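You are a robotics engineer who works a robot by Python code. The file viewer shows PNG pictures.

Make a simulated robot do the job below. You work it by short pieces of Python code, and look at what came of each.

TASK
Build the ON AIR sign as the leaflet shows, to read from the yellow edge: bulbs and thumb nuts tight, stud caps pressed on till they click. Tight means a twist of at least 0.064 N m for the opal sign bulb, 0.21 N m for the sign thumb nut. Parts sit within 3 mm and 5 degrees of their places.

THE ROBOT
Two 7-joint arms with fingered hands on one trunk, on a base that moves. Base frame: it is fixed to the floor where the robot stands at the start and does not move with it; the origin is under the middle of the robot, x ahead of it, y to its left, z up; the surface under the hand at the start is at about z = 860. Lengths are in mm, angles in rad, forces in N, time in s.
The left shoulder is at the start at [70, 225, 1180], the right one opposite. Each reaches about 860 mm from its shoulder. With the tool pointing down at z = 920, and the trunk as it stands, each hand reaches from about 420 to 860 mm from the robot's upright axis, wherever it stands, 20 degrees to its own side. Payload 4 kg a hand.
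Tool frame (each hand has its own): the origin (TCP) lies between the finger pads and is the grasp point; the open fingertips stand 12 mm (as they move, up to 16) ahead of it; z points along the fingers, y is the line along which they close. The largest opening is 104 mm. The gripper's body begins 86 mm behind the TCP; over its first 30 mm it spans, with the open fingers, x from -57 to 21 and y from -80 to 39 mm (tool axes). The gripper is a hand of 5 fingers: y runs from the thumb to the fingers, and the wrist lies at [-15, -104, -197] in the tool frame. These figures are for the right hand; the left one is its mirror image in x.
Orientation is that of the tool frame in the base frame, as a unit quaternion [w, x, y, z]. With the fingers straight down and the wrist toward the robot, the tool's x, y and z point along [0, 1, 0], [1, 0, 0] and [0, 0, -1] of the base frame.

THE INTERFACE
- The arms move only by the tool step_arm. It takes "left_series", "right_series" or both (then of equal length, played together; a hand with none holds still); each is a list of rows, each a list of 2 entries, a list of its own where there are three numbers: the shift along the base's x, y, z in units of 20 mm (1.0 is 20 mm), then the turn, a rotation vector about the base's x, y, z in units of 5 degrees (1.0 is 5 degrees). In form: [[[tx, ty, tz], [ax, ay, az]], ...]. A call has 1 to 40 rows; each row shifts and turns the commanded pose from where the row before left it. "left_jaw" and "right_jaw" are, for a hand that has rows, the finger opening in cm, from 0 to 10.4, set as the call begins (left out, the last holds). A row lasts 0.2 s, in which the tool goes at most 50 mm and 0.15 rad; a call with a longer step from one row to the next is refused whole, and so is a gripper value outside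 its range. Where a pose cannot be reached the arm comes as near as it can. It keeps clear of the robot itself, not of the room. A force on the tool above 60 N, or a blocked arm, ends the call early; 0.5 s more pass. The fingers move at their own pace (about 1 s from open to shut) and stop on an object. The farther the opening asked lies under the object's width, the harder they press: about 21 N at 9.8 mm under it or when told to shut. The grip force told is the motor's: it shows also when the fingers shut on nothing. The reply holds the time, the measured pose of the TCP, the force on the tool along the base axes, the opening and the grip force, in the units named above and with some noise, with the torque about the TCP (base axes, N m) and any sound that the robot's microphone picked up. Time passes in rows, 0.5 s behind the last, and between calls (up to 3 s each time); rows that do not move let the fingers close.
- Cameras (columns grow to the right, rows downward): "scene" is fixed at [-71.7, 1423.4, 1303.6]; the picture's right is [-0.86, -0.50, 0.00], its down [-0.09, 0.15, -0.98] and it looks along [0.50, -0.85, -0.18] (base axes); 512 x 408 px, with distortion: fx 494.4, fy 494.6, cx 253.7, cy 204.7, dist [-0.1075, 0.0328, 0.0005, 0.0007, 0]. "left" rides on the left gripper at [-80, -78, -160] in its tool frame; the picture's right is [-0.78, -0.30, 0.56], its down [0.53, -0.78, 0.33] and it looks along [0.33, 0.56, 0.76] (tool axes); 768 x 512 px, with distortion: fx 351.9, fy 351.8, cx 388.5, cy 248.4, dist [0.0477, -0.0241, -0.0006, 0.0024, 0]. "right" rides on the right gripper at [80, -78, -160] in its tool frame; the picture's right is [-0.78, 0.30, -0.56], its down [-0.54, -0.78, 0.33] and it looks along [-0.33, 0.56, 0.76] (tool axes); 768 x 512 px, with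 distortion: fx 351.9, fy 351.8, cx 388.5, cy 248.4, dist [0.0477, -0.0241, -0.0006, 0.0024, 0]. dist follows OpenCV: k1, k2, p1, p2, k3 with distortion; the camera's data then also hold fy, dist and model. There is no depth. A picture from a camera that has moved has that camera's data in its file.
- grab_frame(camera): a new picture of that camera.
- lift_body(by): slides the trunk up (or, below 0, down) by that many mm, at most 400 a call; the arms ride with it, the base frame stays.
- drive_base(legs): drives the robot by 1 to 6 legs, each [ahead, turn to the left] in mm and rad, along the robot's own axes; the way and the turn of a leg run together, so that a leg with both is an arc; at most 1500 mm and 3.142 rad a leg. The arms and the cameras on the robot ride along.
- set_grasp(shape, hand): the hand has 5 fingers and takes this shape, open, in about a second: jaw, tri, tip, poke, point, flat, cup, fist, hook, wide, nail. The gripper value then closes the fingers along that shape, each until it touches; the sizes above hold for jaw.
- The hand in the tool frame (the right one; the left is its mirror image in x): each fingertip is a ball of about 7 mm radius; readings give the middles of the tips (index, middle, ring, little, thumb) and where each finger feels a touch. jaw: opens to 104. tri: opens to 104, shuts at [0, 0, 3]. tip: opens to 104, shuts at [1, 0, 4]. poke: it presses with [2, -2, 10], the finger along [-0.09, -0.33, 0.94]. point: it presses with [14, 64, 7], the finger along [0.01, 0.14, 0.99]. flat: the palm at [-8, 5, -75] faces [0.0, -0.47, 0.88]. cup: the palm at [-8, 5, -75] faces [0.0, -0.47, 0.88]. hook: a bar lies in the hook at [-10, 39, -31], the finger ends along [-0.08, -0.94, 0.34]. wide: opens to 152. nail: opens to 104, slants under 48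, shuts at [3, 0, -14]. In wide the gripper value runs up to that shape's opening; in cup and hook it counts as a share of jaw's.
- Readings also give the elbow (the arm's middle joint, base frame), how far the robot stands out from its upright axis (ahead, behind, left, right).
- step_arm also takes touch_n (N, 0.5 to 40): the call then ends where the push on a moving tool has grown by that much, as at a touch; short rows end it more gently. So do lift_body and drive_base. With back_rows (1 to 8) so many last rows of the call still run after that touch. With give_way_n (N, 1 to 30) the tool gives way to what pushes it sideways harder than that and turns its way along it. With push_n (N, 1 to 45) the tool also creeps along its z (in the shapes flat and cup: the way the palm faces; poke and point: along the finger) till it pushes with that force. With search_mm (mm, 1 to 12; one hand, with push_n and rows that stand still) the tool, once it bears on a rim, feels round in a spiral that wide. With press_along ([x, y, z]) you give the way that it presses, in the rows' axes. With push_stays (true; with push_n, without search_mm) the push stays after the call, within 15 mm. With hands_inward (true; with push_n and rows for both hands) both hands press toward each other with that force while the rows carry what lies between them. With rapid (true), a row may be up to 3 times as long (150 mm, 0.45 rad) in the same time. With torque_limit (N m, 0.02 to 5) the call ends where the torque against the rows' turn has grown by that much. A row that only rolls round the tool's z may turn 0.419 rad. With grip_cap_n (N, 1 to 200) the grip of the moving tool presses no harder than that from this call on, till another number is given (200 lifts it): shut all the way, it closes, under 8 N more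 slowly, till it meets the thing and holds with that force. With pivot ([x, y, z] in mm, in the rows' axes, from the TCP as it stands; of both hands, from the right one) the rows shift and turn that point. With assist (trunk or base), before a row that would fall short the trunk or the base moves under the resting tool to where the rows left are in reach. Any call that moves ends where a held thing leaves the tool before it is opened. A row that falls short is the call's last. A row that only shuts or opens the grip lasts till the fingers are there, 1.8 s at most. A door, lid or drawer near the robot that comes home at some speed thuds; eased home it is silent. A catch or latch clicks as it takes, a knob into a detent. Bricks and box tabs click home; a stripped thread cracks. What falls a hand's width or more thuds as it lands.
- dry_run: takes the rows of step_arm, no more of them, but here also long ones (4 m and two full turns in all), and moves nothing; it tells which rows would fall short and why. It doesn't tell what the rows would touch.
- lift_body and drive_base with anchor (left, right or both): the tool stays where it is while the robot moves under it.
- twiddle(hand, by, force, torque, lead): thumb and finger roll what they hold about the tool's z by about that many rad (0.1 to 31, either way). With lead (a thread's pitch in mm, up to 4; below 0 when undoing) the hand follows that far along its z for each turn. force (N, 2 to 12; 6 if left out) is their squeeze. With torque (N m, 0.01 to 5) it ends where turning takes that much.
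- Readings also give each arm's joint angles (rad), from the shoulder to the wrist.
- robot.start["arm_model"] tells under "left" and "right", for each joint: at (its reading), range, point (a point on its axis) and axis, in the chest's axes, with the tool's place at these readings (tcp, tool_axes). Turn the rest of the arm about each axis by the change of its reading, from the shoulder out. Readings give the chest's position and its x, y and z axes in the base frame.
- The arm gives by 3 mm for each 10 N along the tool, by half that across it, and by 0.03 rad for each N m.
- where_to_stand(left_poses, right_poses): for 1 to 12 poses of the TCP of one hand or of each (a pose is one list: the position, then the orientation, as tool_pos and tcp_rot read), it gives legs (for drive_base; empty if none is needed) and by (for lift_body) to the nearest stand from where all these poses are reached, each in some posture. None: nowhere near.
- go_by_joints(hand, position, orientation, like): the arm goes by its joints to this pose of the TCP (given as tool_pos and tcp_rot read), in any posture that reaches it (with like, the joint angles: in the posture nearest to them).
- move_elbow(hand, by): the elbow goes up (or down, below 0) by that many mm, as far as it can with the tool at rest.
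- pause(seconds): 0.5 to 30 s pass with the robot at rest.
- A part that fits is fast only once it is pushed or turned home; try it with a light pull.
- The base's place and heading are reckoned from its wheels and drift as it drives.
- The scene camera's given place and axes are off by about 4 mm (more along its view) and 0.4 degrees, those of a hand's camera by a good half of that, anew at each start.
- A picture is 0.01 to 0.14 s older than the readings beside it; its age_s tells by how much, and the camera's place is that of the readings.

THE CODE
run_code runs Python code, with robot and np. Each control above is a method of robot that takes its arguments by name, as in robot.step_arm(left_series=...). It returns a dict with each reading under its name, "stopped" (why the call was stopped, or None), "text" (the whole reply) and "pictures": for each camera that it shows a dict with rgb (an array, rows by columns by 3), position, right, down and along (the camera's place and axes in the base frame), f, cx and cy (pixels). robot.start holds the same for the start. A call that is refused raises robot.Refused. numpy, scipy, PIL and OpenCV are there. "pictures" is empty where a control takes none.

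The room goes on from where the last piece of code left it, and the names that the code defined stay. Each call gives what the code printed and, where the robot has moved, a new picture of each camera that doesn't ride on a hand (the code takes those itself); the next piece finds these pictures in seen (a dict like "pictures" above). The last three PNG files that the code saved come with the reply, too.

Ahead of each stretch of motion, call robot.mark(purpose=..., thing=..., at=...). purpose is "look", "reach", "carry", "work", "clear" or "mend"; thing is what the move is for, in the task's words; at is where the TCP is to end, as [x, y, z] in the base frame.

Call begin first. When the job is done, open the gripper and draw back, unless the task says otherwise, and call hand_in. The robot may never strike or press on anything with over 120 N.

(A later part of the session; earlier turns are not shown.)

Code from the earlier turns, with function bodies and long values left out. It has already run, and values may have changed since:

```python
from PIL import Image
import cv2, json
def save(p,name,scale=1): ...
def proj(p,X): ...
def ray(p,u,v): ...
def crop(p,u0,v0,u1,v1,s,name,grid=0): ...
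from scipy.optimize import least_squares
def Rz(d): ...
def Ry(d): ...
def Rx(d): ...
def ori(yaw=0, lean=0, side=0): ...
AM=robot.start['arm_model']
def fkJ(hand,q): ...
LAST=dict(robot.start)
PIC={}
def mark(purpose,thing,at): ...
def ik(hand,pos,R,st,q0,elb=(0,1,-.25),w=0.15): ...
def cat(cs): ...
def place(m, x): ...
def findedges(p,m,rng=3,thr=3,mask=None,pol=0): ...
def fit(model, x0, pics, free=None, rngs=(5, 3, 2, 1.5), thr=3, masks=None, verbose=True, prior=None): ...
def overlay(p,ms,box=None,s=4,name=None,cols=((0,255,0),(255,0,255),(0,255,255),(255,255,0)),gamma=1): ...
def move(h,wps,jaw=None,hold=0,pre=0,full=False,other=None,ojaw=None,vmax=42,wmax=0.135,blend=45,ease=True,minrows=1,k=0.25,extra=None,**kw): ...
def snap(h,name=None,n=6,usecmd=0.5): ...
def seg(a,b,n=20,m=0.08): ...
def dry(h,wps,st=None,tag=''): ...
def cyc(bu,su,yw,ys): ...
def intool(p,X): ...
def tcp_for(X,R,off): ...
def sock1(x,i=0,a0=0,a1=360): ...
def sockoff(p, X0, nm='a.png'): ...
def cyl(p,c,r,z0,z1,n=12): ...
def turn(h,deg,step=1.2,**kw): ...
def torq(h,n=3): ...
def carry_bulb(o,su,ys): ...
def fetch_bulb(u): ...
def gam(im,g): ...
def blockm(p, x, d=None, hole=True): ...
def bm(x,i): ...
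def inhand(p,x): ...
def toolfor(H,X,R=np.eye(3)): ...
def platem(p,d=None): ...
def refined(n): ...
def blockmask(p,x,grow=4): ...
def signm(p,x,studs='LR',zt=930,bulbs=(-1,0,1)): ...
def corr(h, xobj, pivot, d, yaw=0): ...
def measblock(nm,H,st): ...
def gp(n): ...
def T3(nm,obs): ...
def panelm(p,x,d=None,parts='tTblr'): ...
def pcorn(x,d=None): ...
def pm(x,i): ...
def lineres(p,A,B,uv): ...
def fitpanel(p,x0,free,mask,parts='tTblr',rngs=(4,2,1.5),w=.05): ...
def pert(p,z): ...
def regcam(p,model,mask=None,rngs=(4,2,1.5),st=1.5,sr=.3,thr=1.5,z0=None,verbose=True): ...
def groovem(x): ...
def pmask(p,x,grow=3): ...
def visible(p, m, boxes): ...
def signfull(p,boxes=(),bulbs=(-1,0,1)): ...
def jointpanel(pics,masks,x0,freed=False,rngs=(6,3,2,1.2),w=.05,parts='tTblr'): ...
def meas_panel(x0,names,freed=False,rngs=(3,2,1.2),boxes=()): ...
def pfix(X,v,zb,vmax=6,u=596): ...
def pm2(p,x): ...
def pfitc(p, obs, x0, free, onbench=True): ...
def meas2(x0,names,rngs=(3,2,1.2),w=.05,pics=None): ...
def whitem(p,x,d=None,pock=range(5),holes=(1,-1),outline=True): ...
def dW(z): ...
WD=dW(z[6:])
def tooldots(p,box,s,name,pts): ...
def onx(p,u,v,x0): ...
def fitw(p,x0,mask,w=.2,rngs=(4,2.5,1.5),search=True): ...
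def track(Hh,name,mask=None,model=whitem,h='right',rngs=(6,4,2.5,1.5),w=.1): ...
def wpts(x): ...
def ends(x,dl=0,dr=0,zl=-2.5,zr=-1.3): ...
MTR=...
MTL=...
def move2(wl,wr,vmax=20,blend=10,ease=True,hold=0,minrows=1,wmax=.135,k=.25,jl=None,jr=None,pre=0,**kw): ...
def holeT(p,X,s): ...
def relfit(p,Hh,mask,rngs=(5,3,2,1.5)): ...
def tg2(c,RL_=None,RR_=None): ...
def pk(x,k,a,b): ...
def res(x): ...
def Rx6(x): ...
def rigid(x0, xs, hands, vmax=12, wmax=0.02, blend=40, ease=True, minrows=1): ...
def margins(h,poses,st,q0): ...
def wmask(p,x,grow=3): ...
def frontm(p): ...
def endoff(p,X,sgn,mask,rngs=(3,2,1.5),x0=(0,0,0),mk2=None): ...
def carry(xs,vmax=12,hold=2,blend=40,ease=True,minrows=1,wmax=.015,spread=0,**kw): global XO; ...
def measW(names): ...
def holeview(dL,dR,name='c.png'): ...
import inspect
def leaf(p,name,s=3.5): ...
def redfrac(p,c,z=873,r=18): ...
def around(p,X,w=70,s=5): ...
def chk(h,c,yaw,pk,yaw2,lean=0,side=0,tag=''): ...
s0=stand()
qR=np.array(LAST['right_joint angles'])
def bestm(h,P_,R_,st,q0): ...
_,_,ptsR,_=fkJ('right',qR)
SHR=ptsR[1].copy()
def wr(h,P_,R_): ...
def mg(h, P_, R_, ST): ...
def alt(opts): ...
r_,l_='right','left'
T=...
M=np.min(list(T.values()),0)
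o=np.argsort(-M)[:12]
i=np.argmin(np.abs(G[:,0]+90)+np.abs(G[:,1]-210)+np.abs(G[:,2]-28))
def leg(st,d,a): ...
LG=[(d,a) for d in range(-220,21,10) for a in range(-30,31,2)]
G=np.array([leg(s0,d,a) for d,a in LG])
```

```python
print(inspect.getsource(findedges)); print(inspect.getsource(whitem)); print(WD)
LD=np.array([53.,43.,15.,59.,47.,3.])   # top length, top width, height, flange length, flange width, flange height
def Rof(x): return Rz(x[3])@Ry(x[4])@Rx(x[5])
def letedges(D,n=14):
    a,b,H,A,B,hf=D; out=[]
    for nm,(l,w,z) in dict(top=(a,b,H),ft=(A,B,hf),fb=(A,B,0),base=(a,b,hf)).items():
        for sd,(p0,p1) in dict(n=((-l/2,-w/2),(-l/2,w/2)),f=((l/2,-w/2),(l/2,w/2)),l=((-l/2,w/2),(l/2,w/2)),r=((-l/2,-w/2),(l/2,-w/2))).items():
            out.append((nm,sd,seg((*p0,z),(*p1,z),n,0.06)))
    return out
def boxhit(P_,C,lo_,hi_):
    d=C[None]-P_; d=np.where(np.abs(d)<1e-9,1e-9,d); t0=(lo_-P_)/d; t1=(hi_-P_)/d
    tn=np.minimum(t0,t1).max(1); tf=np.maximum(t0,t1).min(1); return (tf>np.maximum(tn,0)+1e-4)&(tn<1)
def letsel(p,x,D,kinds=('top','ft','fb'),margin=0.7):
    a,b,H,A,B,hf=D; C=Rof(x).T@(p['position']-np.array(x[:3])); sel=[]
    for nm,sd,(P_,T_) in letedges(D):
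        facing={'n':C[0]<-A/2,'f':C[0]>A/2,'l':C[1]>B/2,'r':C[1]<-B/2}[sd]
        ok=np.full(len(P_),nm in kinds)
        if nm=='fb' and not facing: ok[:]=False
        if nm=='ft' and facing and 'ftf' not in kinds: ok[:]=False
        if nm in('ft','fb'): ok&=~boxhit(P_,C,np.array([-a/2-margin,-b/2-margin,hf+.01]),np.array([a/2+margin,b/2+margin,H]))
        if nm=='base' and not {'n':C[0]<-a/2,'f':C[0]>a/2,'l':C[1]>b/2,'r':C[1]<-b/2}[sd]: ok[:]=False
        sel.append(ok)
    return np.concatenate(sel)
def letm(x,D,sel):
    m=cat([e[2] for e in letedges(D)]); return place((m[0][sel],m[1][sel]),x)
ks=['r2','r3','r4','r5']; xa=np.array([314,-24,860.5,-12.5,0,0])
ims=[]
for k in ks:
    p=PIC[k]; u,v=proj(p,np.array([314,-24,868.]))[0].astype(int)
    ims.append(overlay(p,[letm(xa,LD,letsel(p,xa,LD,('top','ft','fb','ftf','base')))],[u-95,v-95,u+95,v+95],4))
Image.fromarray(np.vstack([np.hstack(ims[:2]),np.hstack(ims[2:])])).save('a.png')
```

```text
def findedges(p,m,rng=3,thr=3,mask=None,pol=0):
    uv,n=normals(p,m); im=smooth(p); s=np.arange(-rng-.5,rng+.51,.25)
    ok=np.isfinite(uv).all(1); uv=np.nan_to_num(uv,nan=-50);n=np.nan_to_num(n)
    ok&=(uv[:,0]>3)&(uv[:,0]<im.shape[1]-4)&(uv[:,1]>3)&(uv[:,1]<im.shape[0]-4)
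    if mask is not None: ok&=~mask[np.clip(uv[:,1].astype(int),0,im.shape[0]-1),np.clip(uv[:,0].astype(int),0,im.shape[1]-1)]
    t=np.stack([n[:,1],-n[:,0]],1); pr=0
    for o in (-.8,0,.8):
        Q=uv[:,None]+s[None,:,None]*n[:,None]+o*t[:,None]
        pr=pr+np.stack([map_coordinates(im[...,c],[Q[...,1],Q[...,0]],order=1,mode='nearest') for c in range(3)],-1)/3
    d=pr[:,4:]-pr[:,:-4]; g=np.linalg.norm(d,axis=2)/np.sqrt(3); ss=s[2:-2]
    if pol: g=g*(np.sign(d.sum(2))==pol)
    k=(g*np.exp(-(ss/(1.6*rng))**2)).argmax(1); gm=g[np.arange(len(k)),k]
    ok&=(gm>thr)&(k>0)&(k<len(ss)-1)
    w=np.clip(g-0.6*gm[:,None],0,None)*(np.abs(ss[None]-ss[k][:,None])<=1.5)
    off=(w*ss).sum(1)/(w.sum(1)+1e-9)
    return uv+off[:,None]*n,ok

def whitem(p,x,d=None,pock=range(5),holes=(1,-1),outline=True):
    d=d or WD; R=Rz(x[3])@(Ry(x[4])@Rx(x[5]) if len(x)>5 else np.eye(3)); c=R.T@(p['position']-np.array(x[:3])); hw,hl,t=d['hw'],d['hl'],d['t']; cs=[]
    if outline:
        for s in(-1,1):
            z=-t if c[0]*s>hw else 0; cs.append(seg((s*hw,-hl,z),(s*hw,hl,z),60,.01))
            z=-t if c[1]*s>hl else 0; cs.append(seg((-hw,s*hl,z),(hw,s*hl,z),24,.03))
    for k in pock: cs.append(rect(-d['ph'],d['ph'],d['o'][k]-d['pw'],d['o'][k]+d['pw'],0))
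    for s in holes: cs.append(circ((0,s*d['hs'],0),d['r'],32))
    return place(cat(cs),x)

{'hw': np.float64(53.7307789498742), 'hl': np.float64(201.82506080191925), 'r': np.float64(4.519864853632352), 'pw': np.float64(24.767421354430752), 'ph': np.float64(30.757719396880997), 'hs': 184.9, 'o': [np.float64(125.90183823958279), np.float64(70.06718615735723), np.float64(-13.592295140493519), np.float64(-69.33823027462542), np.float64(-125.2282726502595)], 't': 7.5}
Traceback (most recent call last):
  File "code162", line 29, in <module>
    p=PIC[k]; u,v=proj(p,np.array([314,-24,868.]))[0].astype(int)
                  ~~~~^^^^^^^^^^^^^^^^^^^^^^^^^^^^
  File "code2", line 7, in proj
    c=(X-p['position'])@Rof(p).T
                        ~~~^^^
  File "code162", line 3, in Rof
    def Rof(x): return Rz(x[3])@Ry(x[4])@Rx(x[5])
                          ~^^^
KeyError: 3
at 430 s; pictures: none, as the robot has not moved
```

```python
def Rof(p): return np.array([p['right'],p['down'],p['along']])
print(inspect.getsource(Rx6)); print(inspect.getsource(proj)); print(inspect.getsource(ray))
import dis,types
new={'wr','mg','alt','leg','T','G','M','o','around','chk','leaf','bestm','a','b','best','G0','LG','r_','l_','i','s0','st','X','uv','p','k','n','c','R1','R2','qR','qL','LD','LET','POCK','pl','pr','ps','h','f','u','v','ks','xa','ims','boxhit','redfrac','side','dz','b2'}
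def gl(co):
    s={i_.argval for i_ in dis.get_instructions(co) if i_.opname=='LOAD_GLOBAL'}
    for c_ in co.co_consts:
        if isinstance(c_,types.CodeType): s|=gl(c_)
    return s
for nm,fn in list(globals().items()):
    if isinstance(fn,types.FunctionType) and fn.__code__.co_filename.startswith('code') and gl(fn.__code__)&new: print(nm,fn.__code__.co_filename,gl(fn.__code__)&new)
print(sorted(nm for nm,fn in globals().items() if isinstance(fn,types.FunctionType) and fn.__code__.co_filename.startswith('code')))
```

```text
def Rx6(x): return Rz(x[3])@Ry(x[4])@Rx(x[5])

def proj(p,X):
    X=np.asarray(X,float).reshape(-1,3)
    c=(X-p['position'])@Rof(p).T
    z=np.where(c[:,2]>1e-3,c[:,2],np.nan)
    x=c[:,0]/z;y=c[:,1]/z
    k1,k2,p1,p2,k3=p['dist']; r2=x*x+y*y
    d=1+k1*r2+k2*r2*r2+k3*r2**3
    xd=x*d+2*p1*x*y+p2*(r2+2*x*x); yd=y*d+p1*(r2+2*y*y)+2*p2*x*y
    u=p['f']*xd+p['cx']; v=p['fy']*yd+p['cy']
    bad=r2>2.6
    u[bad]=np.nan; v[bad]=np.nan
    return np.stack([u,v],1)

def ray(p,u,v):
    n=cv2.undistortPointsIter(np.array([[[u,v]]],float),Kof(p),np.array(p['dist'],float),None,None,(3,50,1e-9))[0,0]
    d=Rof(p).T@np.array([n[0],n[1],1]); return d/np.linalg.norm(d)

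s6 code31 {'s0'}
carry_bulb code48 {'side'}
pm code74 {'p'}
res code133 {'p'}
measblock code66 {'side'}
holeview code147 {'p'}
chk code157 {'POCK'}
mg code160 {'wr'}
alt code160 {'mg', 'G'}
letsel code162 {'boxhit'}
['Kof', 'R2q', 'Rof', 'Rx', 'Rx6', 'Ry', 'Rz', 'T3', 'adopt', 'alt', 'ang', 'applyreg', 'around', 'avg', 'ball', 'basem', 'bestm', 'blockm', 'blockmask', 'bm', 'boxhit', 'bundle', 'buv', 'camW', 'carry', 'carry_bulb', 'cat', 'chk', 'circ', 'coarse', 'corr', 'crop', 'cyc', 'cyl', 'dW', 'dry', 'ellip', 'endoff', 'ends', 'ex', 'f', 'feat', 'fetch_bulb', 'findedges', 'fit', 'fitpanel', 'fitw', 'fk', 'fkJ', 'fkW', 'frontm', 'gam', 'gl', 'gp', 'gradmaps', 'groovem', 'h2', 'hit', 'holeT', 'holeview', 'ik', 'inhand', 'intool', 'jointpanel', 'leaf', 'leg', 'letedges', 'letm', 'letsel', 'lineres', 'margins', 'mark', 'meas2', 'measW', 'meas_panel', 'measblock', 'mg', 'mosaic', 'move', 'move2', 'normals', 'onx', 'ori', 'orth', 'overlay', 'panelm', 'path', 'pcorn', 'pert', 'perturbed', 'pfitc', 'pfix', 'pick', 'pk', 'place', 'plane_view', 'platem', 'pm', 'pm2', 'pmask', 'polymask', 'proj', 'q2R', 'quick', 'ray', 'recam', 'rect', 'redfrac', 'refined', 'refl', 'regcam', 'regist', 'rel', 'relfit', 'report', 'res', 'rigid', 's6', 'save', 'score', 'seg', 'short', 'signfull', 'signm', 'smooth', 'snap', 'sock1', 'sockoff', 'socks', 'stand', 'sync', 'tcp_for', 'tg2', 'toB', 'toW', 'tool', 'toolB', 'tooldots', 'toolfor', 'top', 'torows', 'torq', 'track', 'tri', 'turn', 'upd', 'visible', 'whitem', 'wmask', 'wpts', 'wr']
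at 430 s; pictures: none, as the robot has not moved
```

```python
def letsel(p,x,D,kinds=('top','ft','fb'),margin=0.7):
    a,b,H,A,B,hf=D; C=Rx6(x).T@(p['position']-np.array(x[:3])); sel=[]
    for nm,sd,(P_,T_) in letedges(D):
        facing={'n':C[0]<-A/2,'f':C[0]>A/2,'l':C[1]>B/2,'r':C[1]<-B/2}[sd]
        ok=np.full(len(P_),nm in kinds)
        if nm=='fb' and not facing: ok[:]=False
        if nm=='ft' and facing and 'ftf' not in kinds: ok[:]=False
        if nm in('ft','fb'): ok&=~boxhit(P_,C,np.array([-a/2-margin,-b/2-margin,hf+.01]),np.array([a/2+margin,b/2+margin,H]))
        if nm=='base' and not {'n':C[0]<-a/2,'f':C[0]>a/2,'l':C[1]>b/2,'r':C[1]<-b/2}[sd]: ok[:]=False
        sel.append(ok)
    return np.concatenate(sel)
ims=[]
for k in ks:
    p=PIC[k]; u,v=proj(p,np.array([314,-24,868.]))[0].astype(int)
    ims.append(overlay(p,[letm(xa,LD,letsel(p,xa,LD,('top','ft','fb','ftf','base')))],[u-95,v-95,u+95,v+95],4))
Image.fromarray(np.vstack([np.hstack(ims[:2]),np.hstack(ims[2:])])).save('a.png')
ims=[]
xi=np.array([453.5,429.8,860.5,10.5,0,0])
for k in ['l6','r45','l25','l27']:
    p=PIC[k]; u,v=proj(p,xi[:3]+[0,0,8])[0].astype(int)
    ims.append(overlay(p,[letm(xi,LD,letsel(p,xi,LD,('top','ft','fb','ftf','base')))],[u-76,v-76,u+76,v+76],5))
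Image.fromarray(np.vstack([np.hstack(ims[:2]),np.hstack(ims[2:])])).save('b.png')
```

```text
at 430 s; pictures: a.png, b.png
```

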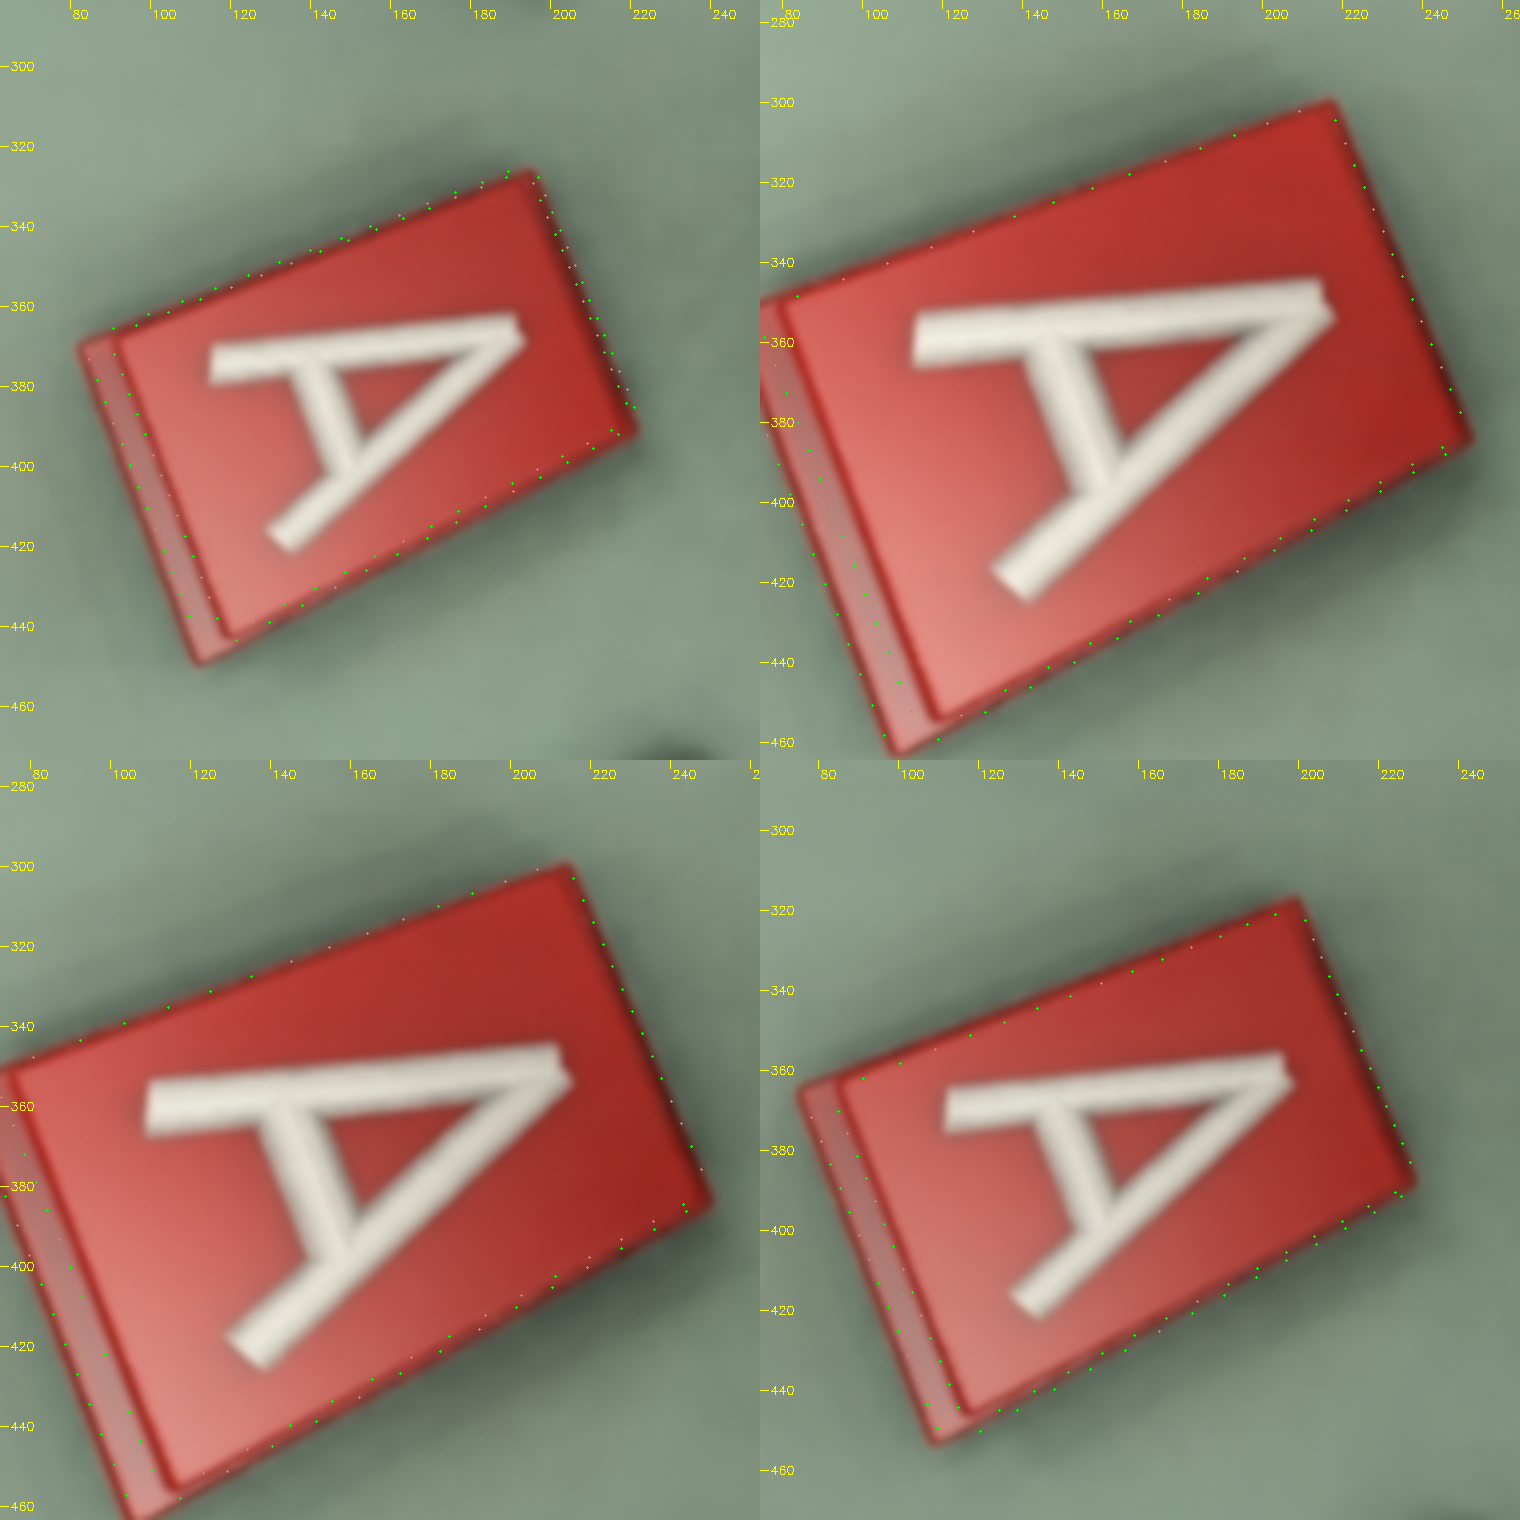

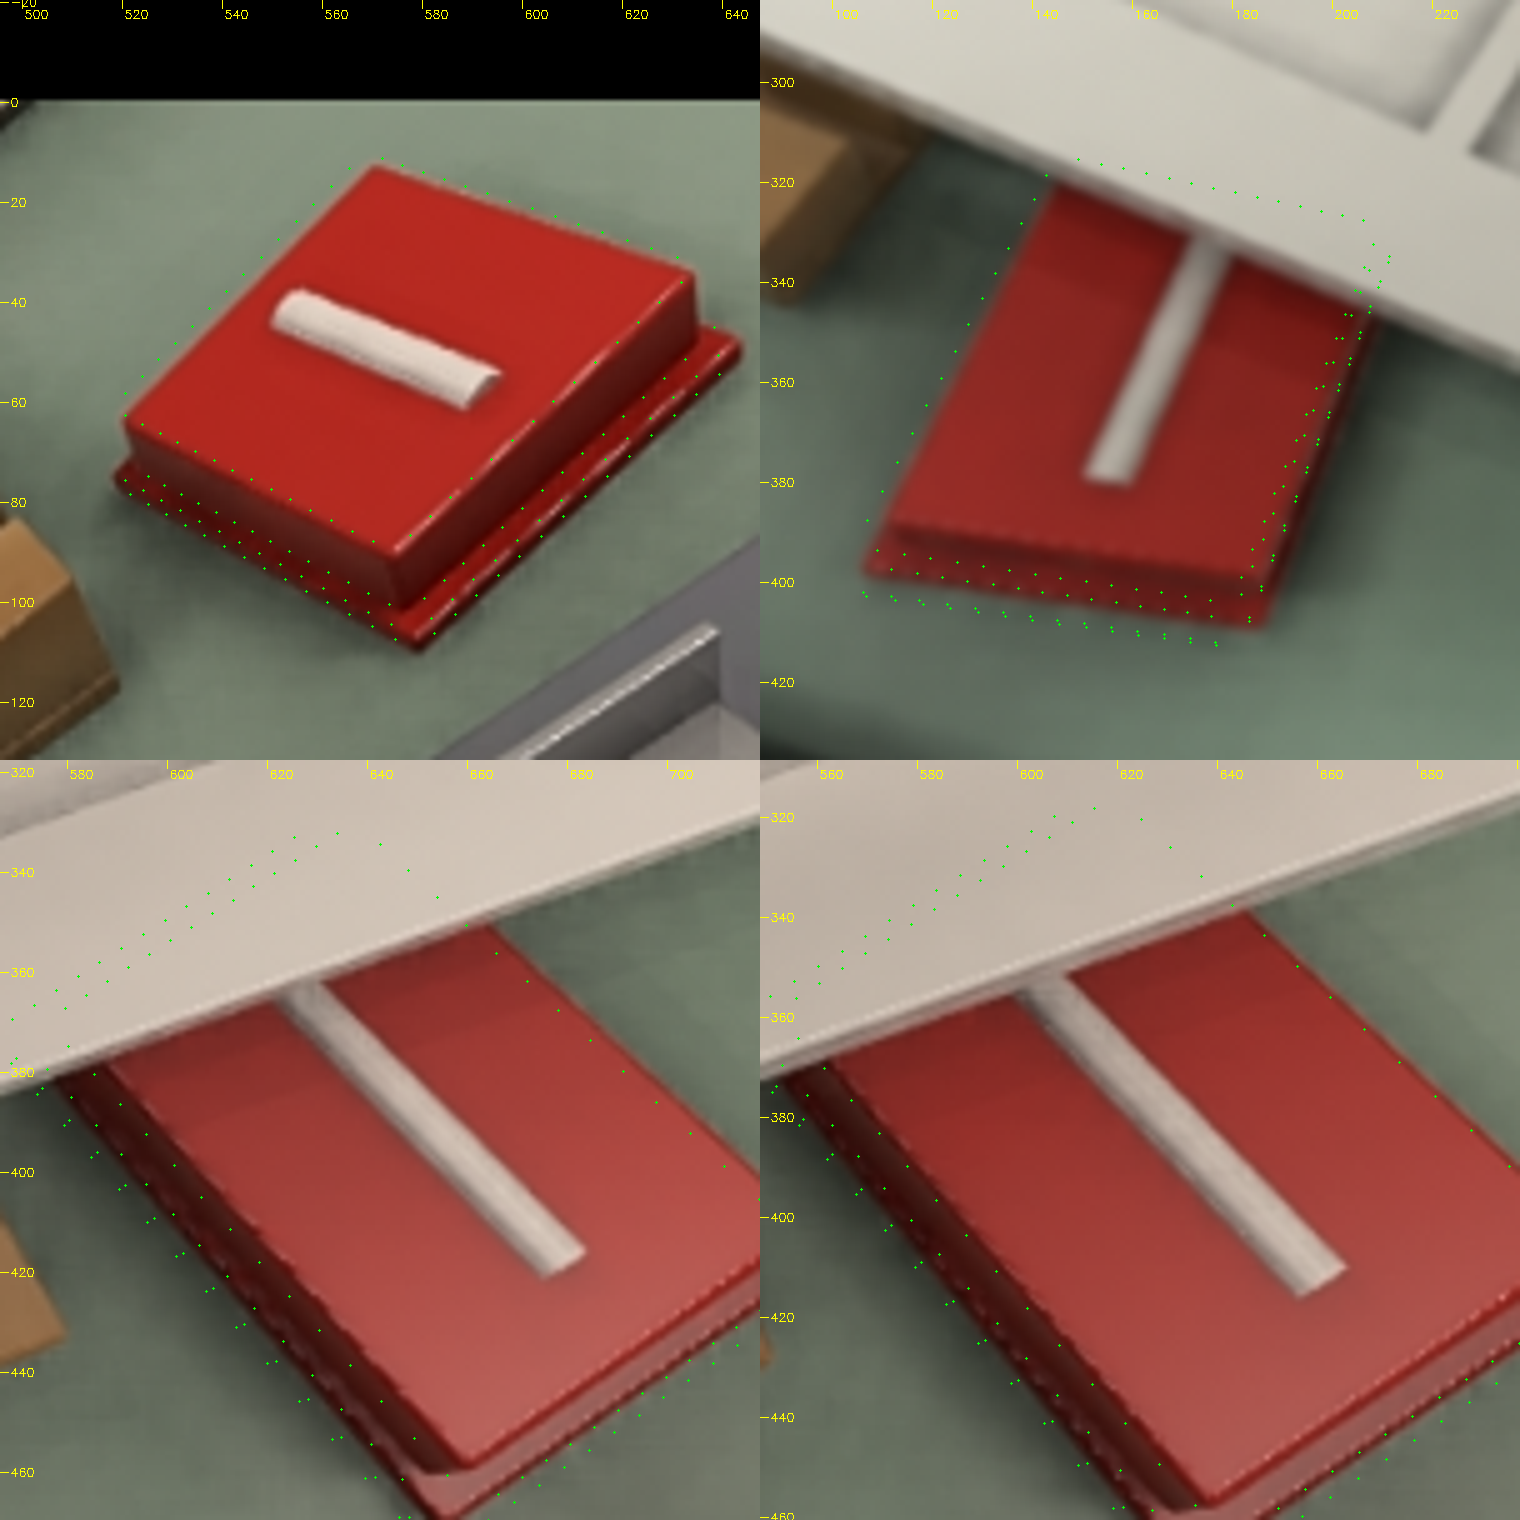

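```python
def redmask(p,grow=4,thr=1.5):
    c=p['rgb'].astype(float); m=((c[...,0]>thr*c[...,1])&(c[...,0]>35)).astype(np.uint8)
    m=cv2.morphologyEx(m,cv2.MORPH_OPEN,np.ones((2,2),np.uint8))
    return ~(cv2.dilate(m,np.ones((2*grow+1,)*2,np.uint8))>0)
kk=['r2','r3','r4','r5','l6','l25','l27']; PP_=[PIC[k] for k in kk]
x0=[xa.copy() for k in range(4)]+[xi+[-1,-1,0,0,0,0],xi+[.5,-1,0,0,0,0],xi+[.5,-1,0,0,0,0]]
D0=np.array([53,43,14.,58,47,2.5])
mk=[redmask(p) for p in PP_]
for j in (5,6): mk[j]=mk[j]|(cv2.dilate((PP_[j]['rgb'][...,1]>150).astype(np.uint8),np.ones((13,13),np.uint8))>0)
sels=[letsel(p,x,D0,('top','ft','fb')+(('base',) if k=='l6' else ())) for p,x,k in zip(PP_,x0,kk)]
def mdl(z,i): 
    x=x0[i].copy(); x[[0,1,3]]=z[6+3*i:9+3*i]; return letm(x,z[:6],sels[i])
z=np.r_[D0,np.concatenate([x[[0,1,3]] for x in x0])]
z=fit(mdl,z,PP_,free=range(6,len(z)),rngs=(4,3),masks=mk)
z=fit(mdl,z,PP_,rngs=(2.5,2,1.5,1.5),masks=mk,prior=lambda z:np.array([(z[5]-2.5)*1.]))
ims=[]
for i in (2,4,5,0):
    p=PP_[i]; m=mdl(z,i); u,v=np.nanmean(proj(p,m[0]),0).astype(int); ims.append(overlay(p,[m],[u-95,v-95,u+95,v+95],4))
Image.fromarray(np.vstack([np.hstack(ims[:2]),np.hstack(ims[2:])])).save('a.png')
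```

```text
fit [ 53.    43.    14.    58.    47.     2.5  313.64 -24.31 -13.14 314.91 -24.03 -13.79 314.33 -24.47 -13.38 314.12 -23.53 -12.98 452.05 429.8   10.62 454.5
 427.7   10.76 454.04 428.68  10.65] n [97, 84, 84, 84, 102, 60, 61] med 0.57 sd [0.06 0.08 0.2  0.06 0.08 0.19 0.05 0.1  0.2  0.05 0.07 0.17 0.13 0.06 0.22 0.04 0.07 0.18 0.09 0.05 0.21]
fit [ 53.79  44.09  11.37  60.63  49.6   -3.01 314.12 -24.42 -13.26 315.41 -23.75 -13.23 314.68 -24.23 -13.25 314.68 -22.64 -13.22 453.85 428.87  10.65 454.71
 426.56  10.46 455.   427.6   10.35] n [98, 84, 84, 84, 96, 60, 47] med 0.2 sd [0.1  0.09 0.21 0.13 0.15 0.4  0.09 0.09 0.23 0.06 0.06 0.13 0.05 0.06 0.12 0.06 0.07 0.14 0.17 0.13 0.28 0.08 0.11 0.26 0.08 0.1  0.18]
at 430 s; pictures: a.png
```

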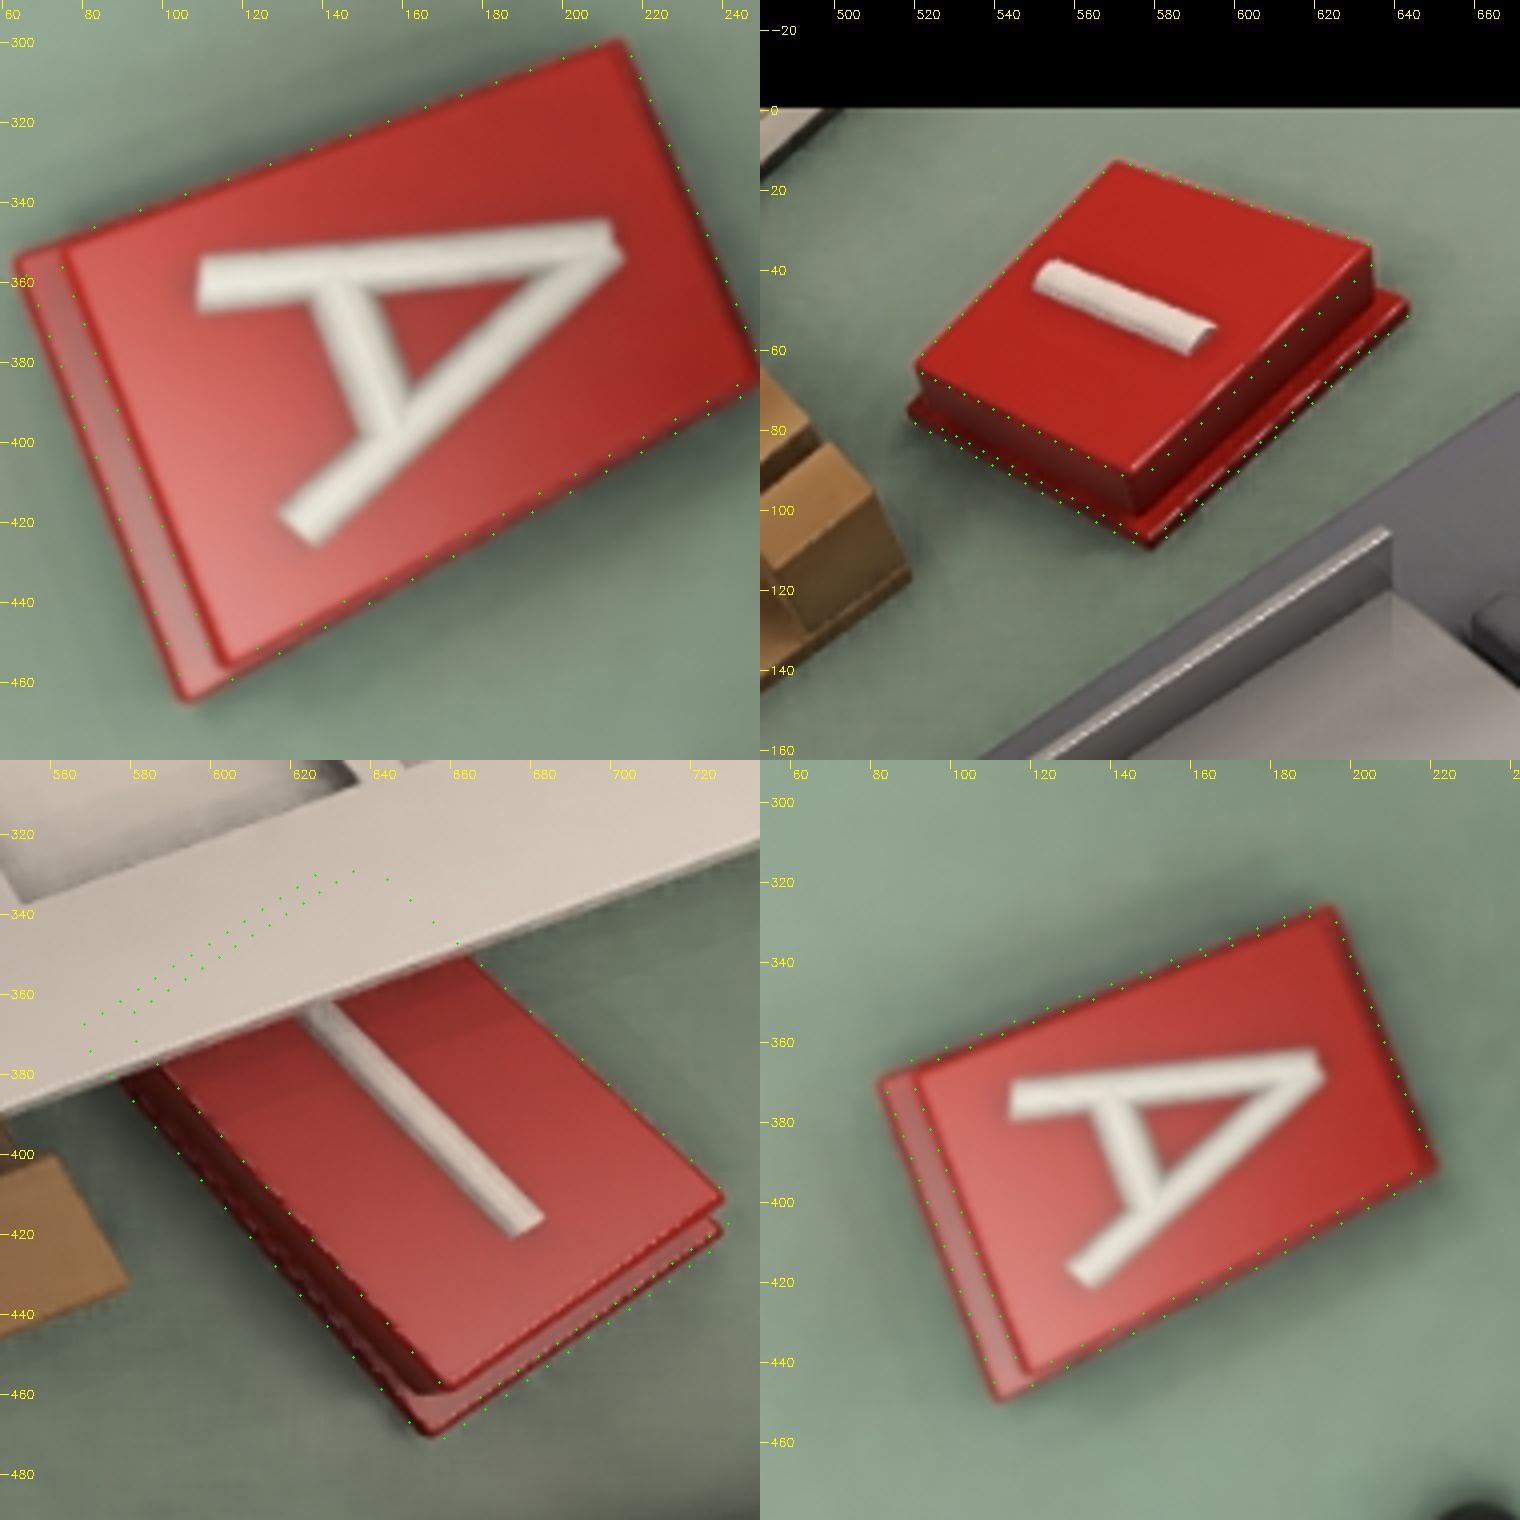

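```python
p=PIC['l6']; crop(p,505,0,655,120,10,'a.png',10); print(np.round(p['position']))
obs=[('top',1,-1,(570.1,12.5)),('top',-1,-1,(634.3,34.1)),('top',-1,1,(574.3,90.1)),('top',1,1,(520.1,63.9)),('base',-1,1,(575.5,100.9)),('base',-1,-1,(634.9,48.1)),('ft',-1,1,(578.5,107.5)),('fb',-1,1,(579.1,110.1)),('ft',-1,-1,(643.5,47.5)),('fb',-1,-1,(643.7,49.9)),('ft',1,1,(518.2,73.7)),('fb',1,1,(518.7,76.3))]
def rs(z):
    a,b,H,A,B,hf=z[:6]; x=[z[6],z[7],860.5,z[8],0,0]; o=[]
    for nm,s1,s2,uv in obs:
        l,w,zz=dict(top=(a,b,H),ft=(A,B,hf),fb=(A,B,0),base=(a,b,hf))[nm]
        o.append(proj(p,Rx6(x)@[s1*l/2,s2*w/2,zz]+x[:3])[0]-uv)
    return np.concatenate(o)
s=least_squares(rs,np.r_[D0,453,429,10]); print(np.round(s.x,2),np.round(s.fun,1))
```

```text
[ 257.  515. 1075.]
[ 50.5   42.67  13.17  59.07  46.99   2.49 453.53 429.56  10.51] [ 0.3  0.2 -0.3  0.1 -0.7  0.4 -0.1 -0.7  0.8  0.7 -0.3 -0.2  0.  -0.6 -0.  -0.7  0.3 -0.3  0.2  0.4 -0.4  0.4  0.   0.2]
at 430 s; pictures: a.png
```

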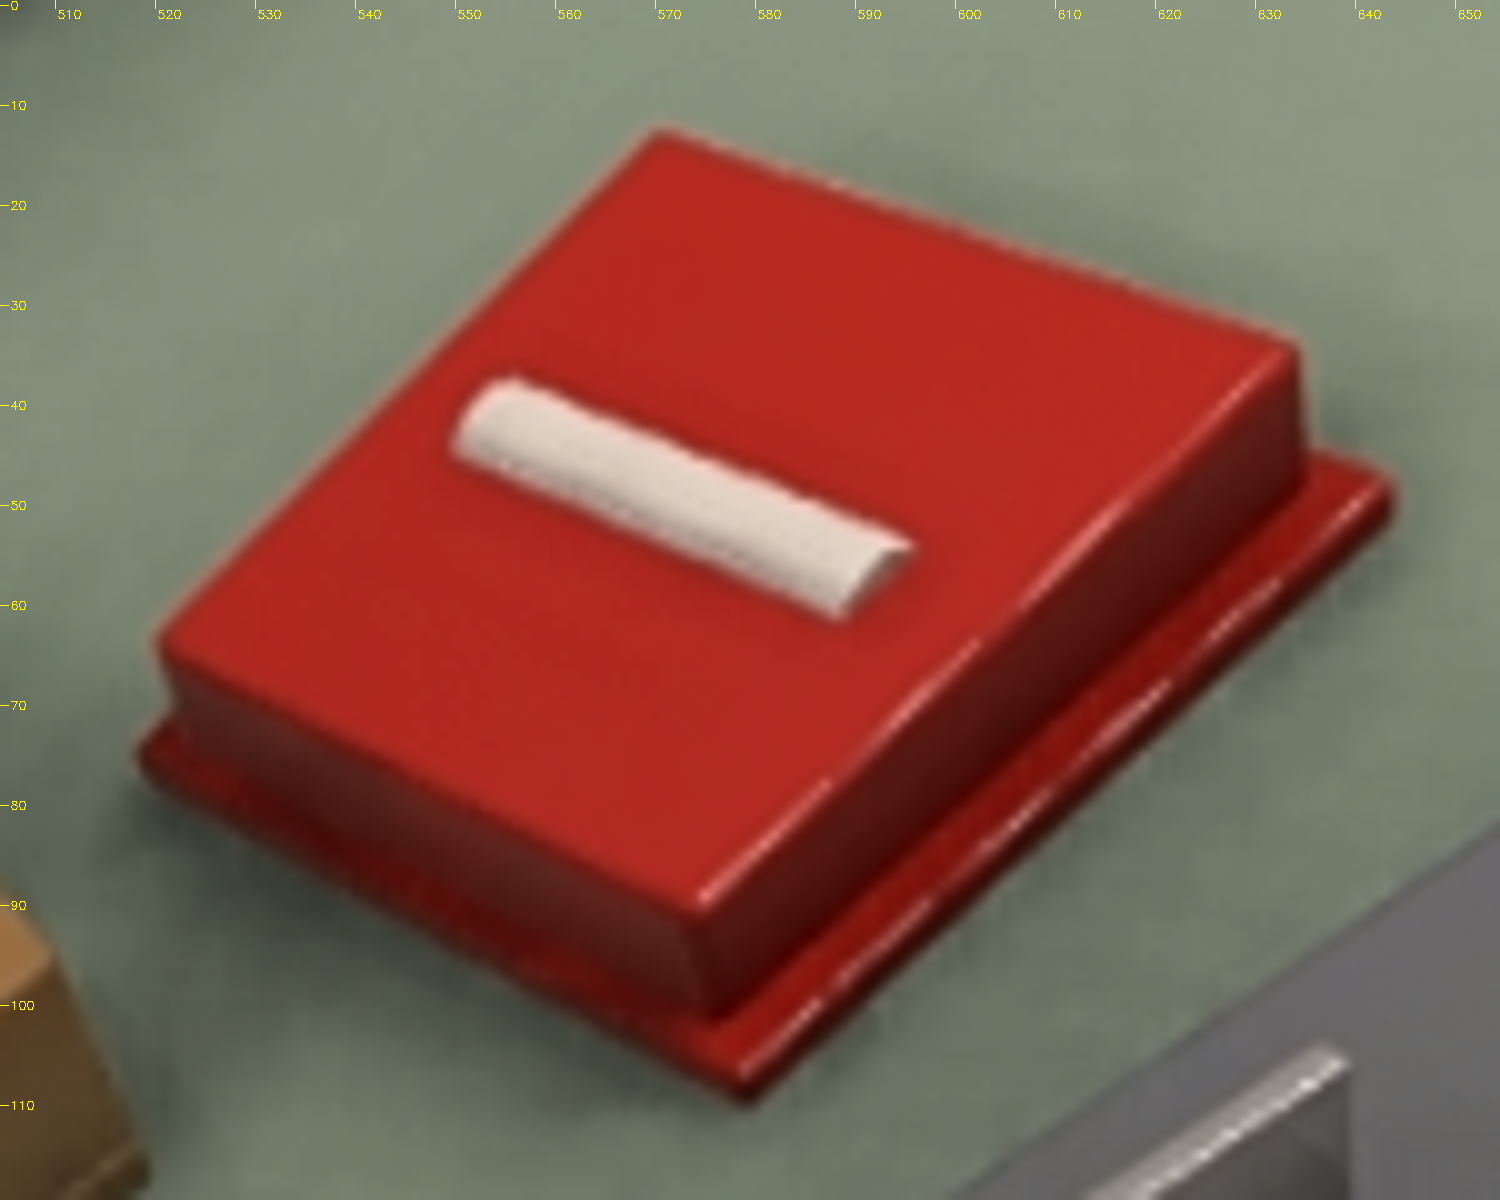

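```python
LD=np.array([52.,43.2,13.6,59.4,47.4,2.7])
wR=[((342,372,966),None),((350,366,1000),None),((410,390,1000),ori(7,0,4)),((456,429,975),ori(10.5)),((456,429,935),ori(10.5))]
wL=[((342,819,955),None),((338,824,985),None),((330,815,1025),ori(-2,1,-12))]
dry('right',wR+[((454,429,873),None),((454,429,985),None),((339,527,985),ori(0)),((339,527,962),None)]); dry('left',wL)
mark('reach','letter I',(456,429,935))
r=move('right',wR,jaw=66,other=wL,ojaw=66,vmax=30,blend=18,hold=1)
print(LAST['left_fingertips'],LAST['right_fingertips'])
p=snap('right','r57'); save(p,'a.png',2)
```

```text
right every row is in reach
 left every row is in reach
right W [456.5 427.7 938.3] [10.36  0.11  0.11] cmd [456.  428.7 935.7] [10.47  0.03  0.03] F [0.2 0.2 1.2] T [ 0.05   0.008 -0.03 ] gap 64.2 grip 0.1 elbow [ 405.   94. 1199.] t 432.4
left W [ 329.7  812.7 1026.2] [ -2.49   1.55 -12.26] cmd [ 329.7  814.5 1025.2] [ -2.12   1.14 -12.07] F [ 0.4 -0.   0.2] T [-0.009 -0.004 -0.01 ] gap 66.0 grip 0.0 elbow [ -55.  758. 1133.] t 432.4
[[0.2, 39.7, 4.3], [9.0, -4.1, -47.2], [24.7, -6.9, -55.3], [36.2, -9.1, -62.1], [0.2, -41.7, 3.2]] [[-0.1, 40.5, 3.7], [-9.1, -4.9, -46.9], [-24.6, -7.7, -55.9], [-36.0, -8.4, -62.1], [0.5, -40.8, 3.5]]
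at 432 s; pictures: scene, a.png
```

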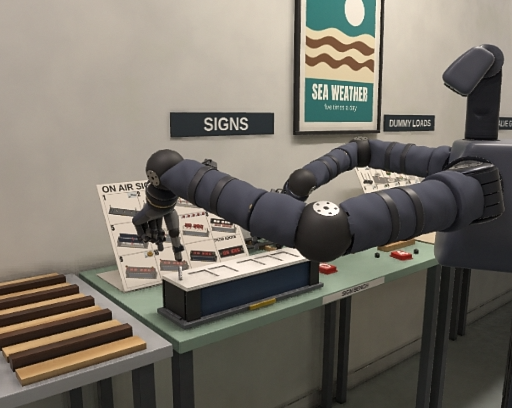

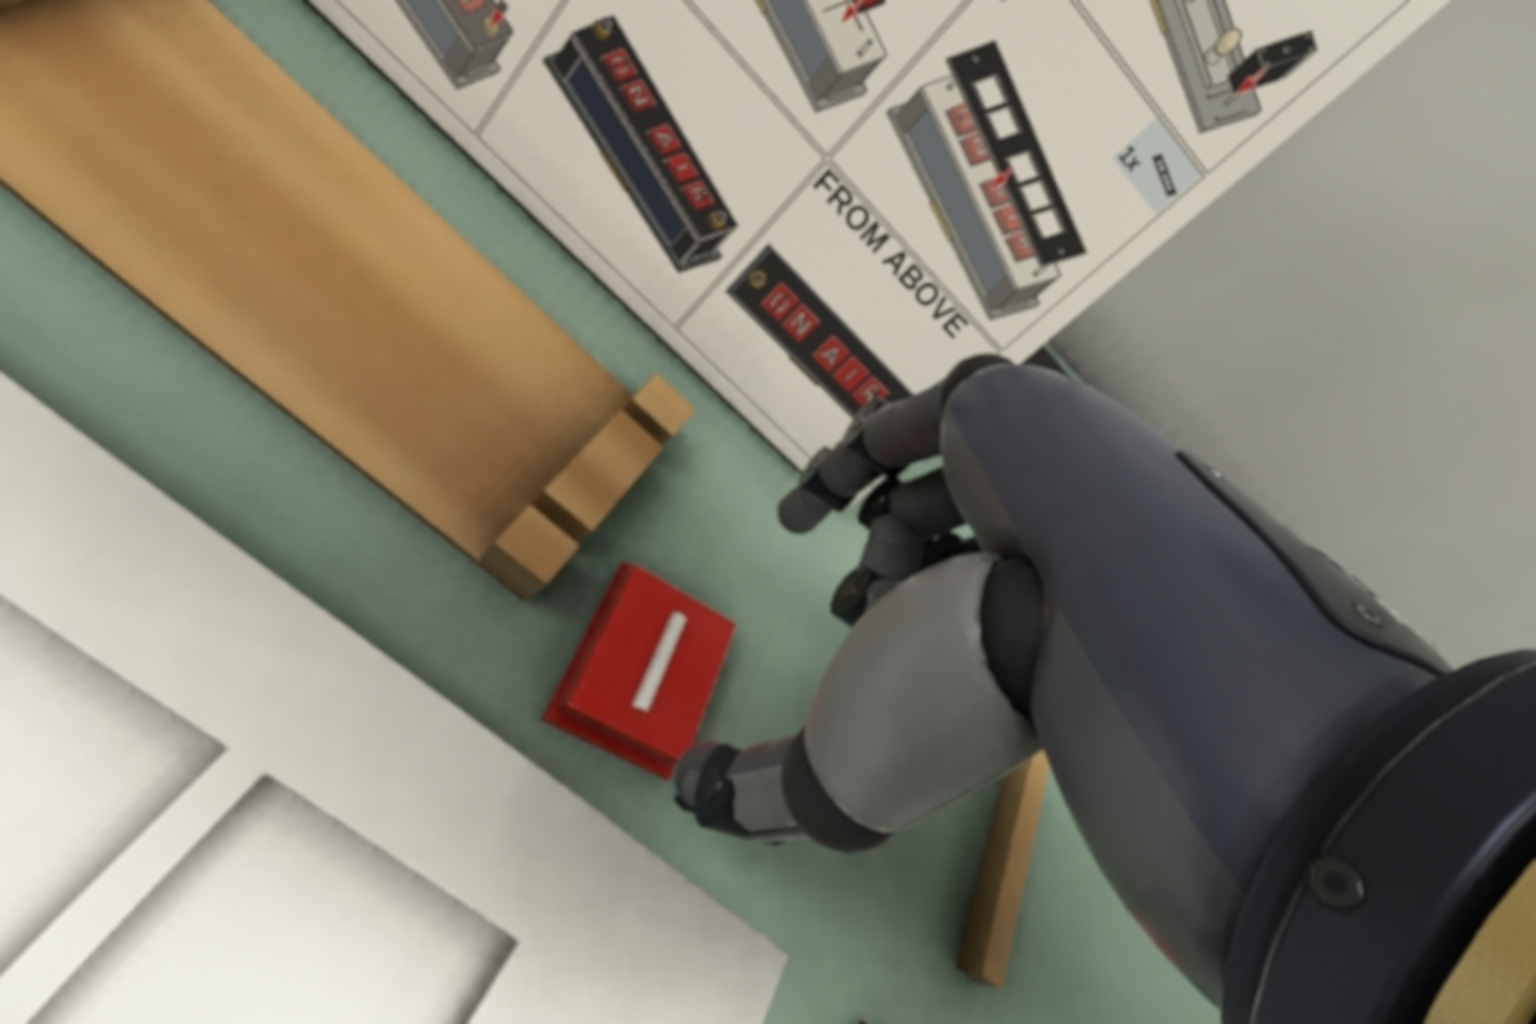

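```python
def redpic(p):
    q=dict(p); c=p['rgb'].astype(float); r=np.clip((c[...,0]-c[...,1])/(c[...,0]+c[...,1]+12),-0.0,0.42)*600
    q['rgb']=np.repeat(r[...,None],3,2).clip(0,255).astype(np.uint8)
    for k in list(q):
        if k not in ('rgb','position','right','down','along','f','fy','cx','cy','dist','tp','tR'): del q[k]
    return q
def handmask(p,h,gap=None,grow=3):
    # static part of the hand plus the two pinching fingers drawn from their tips
    m=(MTR if h=='right' else MTL).copy().astype(np.uint8)
    tips=np.array(p['tips']); sg=1 if h=='right' else -1
    for t,dirn in ((tips[0],np.array([0,.15,-1.])),(tips[4],np.array([0,-.3,-1.]))):
        for s in np.arange(0,36,3):
            X=p['tp']+p['tR']@(t+s*dirn); uv=proj(p,X)[0]; rad=(7.3+min(s,14)*.22)*p['f']/((X-p['position'])@p['along'])
            cv2.circle(m,(int(round(uv[0])),int(round(uv[1]))),int(rad*1.05+grow),1,-1)
    return m>0
def fitlet(p,x0,free=(0,1,3),mask=None,rngs=(6,3,2,1.5),prior=None,D=None,verbose=True):
    D=LD if D is None else D; x=np.array(x0,float); rp=redpic(p)
    for it,rg in enumerate((rngs[:2],rngs[2:])):
        sel=letsel(p,x,D); E=letedges(D); kinds=np.concatenate([[e[0]]*14 for e in E]); sides=np.concatenate([[e[1]]*14 for e in E])
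        C=Rx6(x).T@(p['position']-x[:3]); face={'n':C[0]<-D[0]/2,'f':C[0]>D[0]/2,'l':C[1]>D[1]/2,'r':C[1]<-D[1]/2}
        inner=sel&(kinds=='top')&np.array([face[s_] for s_ in sides]); sil=sel&~inner
        x=fit(lambda x,i:letm(x,D,(sil,inner)[i]),x,[rp,p] if it and inner.any() else [rp],free=free,rngs=rg,thr=4,masks=[mask,mask],prior=prior,verbose=verbose and it==1)
    return x,letm(x,D,sel)
p=PIC['r57']; hm=handmask(p,'right')
xI,m=fitlet(p,[454,429,860.8,10.5,0,0],mask=hm)
xI2,m2=fitlet(p,xI,free=(0,1,2,3),mask=hm)
def wfit(p,x0=(339,596,951.5,0,0,0),mask=None,free=(0,1,2,3),pock=range(5),rngs=(6,3,2,1.5),prior=None):
    x=fit(lambda x,i:whitem(p,x,pock=pock),x0,[p],free=free,rngs=rngs,masks=[mask],prior=prior); return x
xw=wfit(p,mask=hm)
im=overlay(p,[m,whitem(p,xw)],[0,170,520,512],3); im[cv2.resize(hm[170:512,0:520].astype(np.uint8),None,fx=3,fy=3,interpolation=0)>0]//=2
Image.fromarray(im).save('a.png')
```

```text
fit [455.91 429.42 860.8   10.64   0.     0.  ] n [52, 26] med 0.28 sd [0.09 0.09 0.27]
fit [454.51 429.98 864.26  10.54   0.     0.  ] n [52, 26] med 0.17 sd [0.2  0.13 0.57 0.23]
fit [339.61 594.44 952.73  -0.12   0.     0.  ] n [88] med 0.15 sd [0.08 0.04 0.25 0.04]
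at 432 s; pictures: a.png
```

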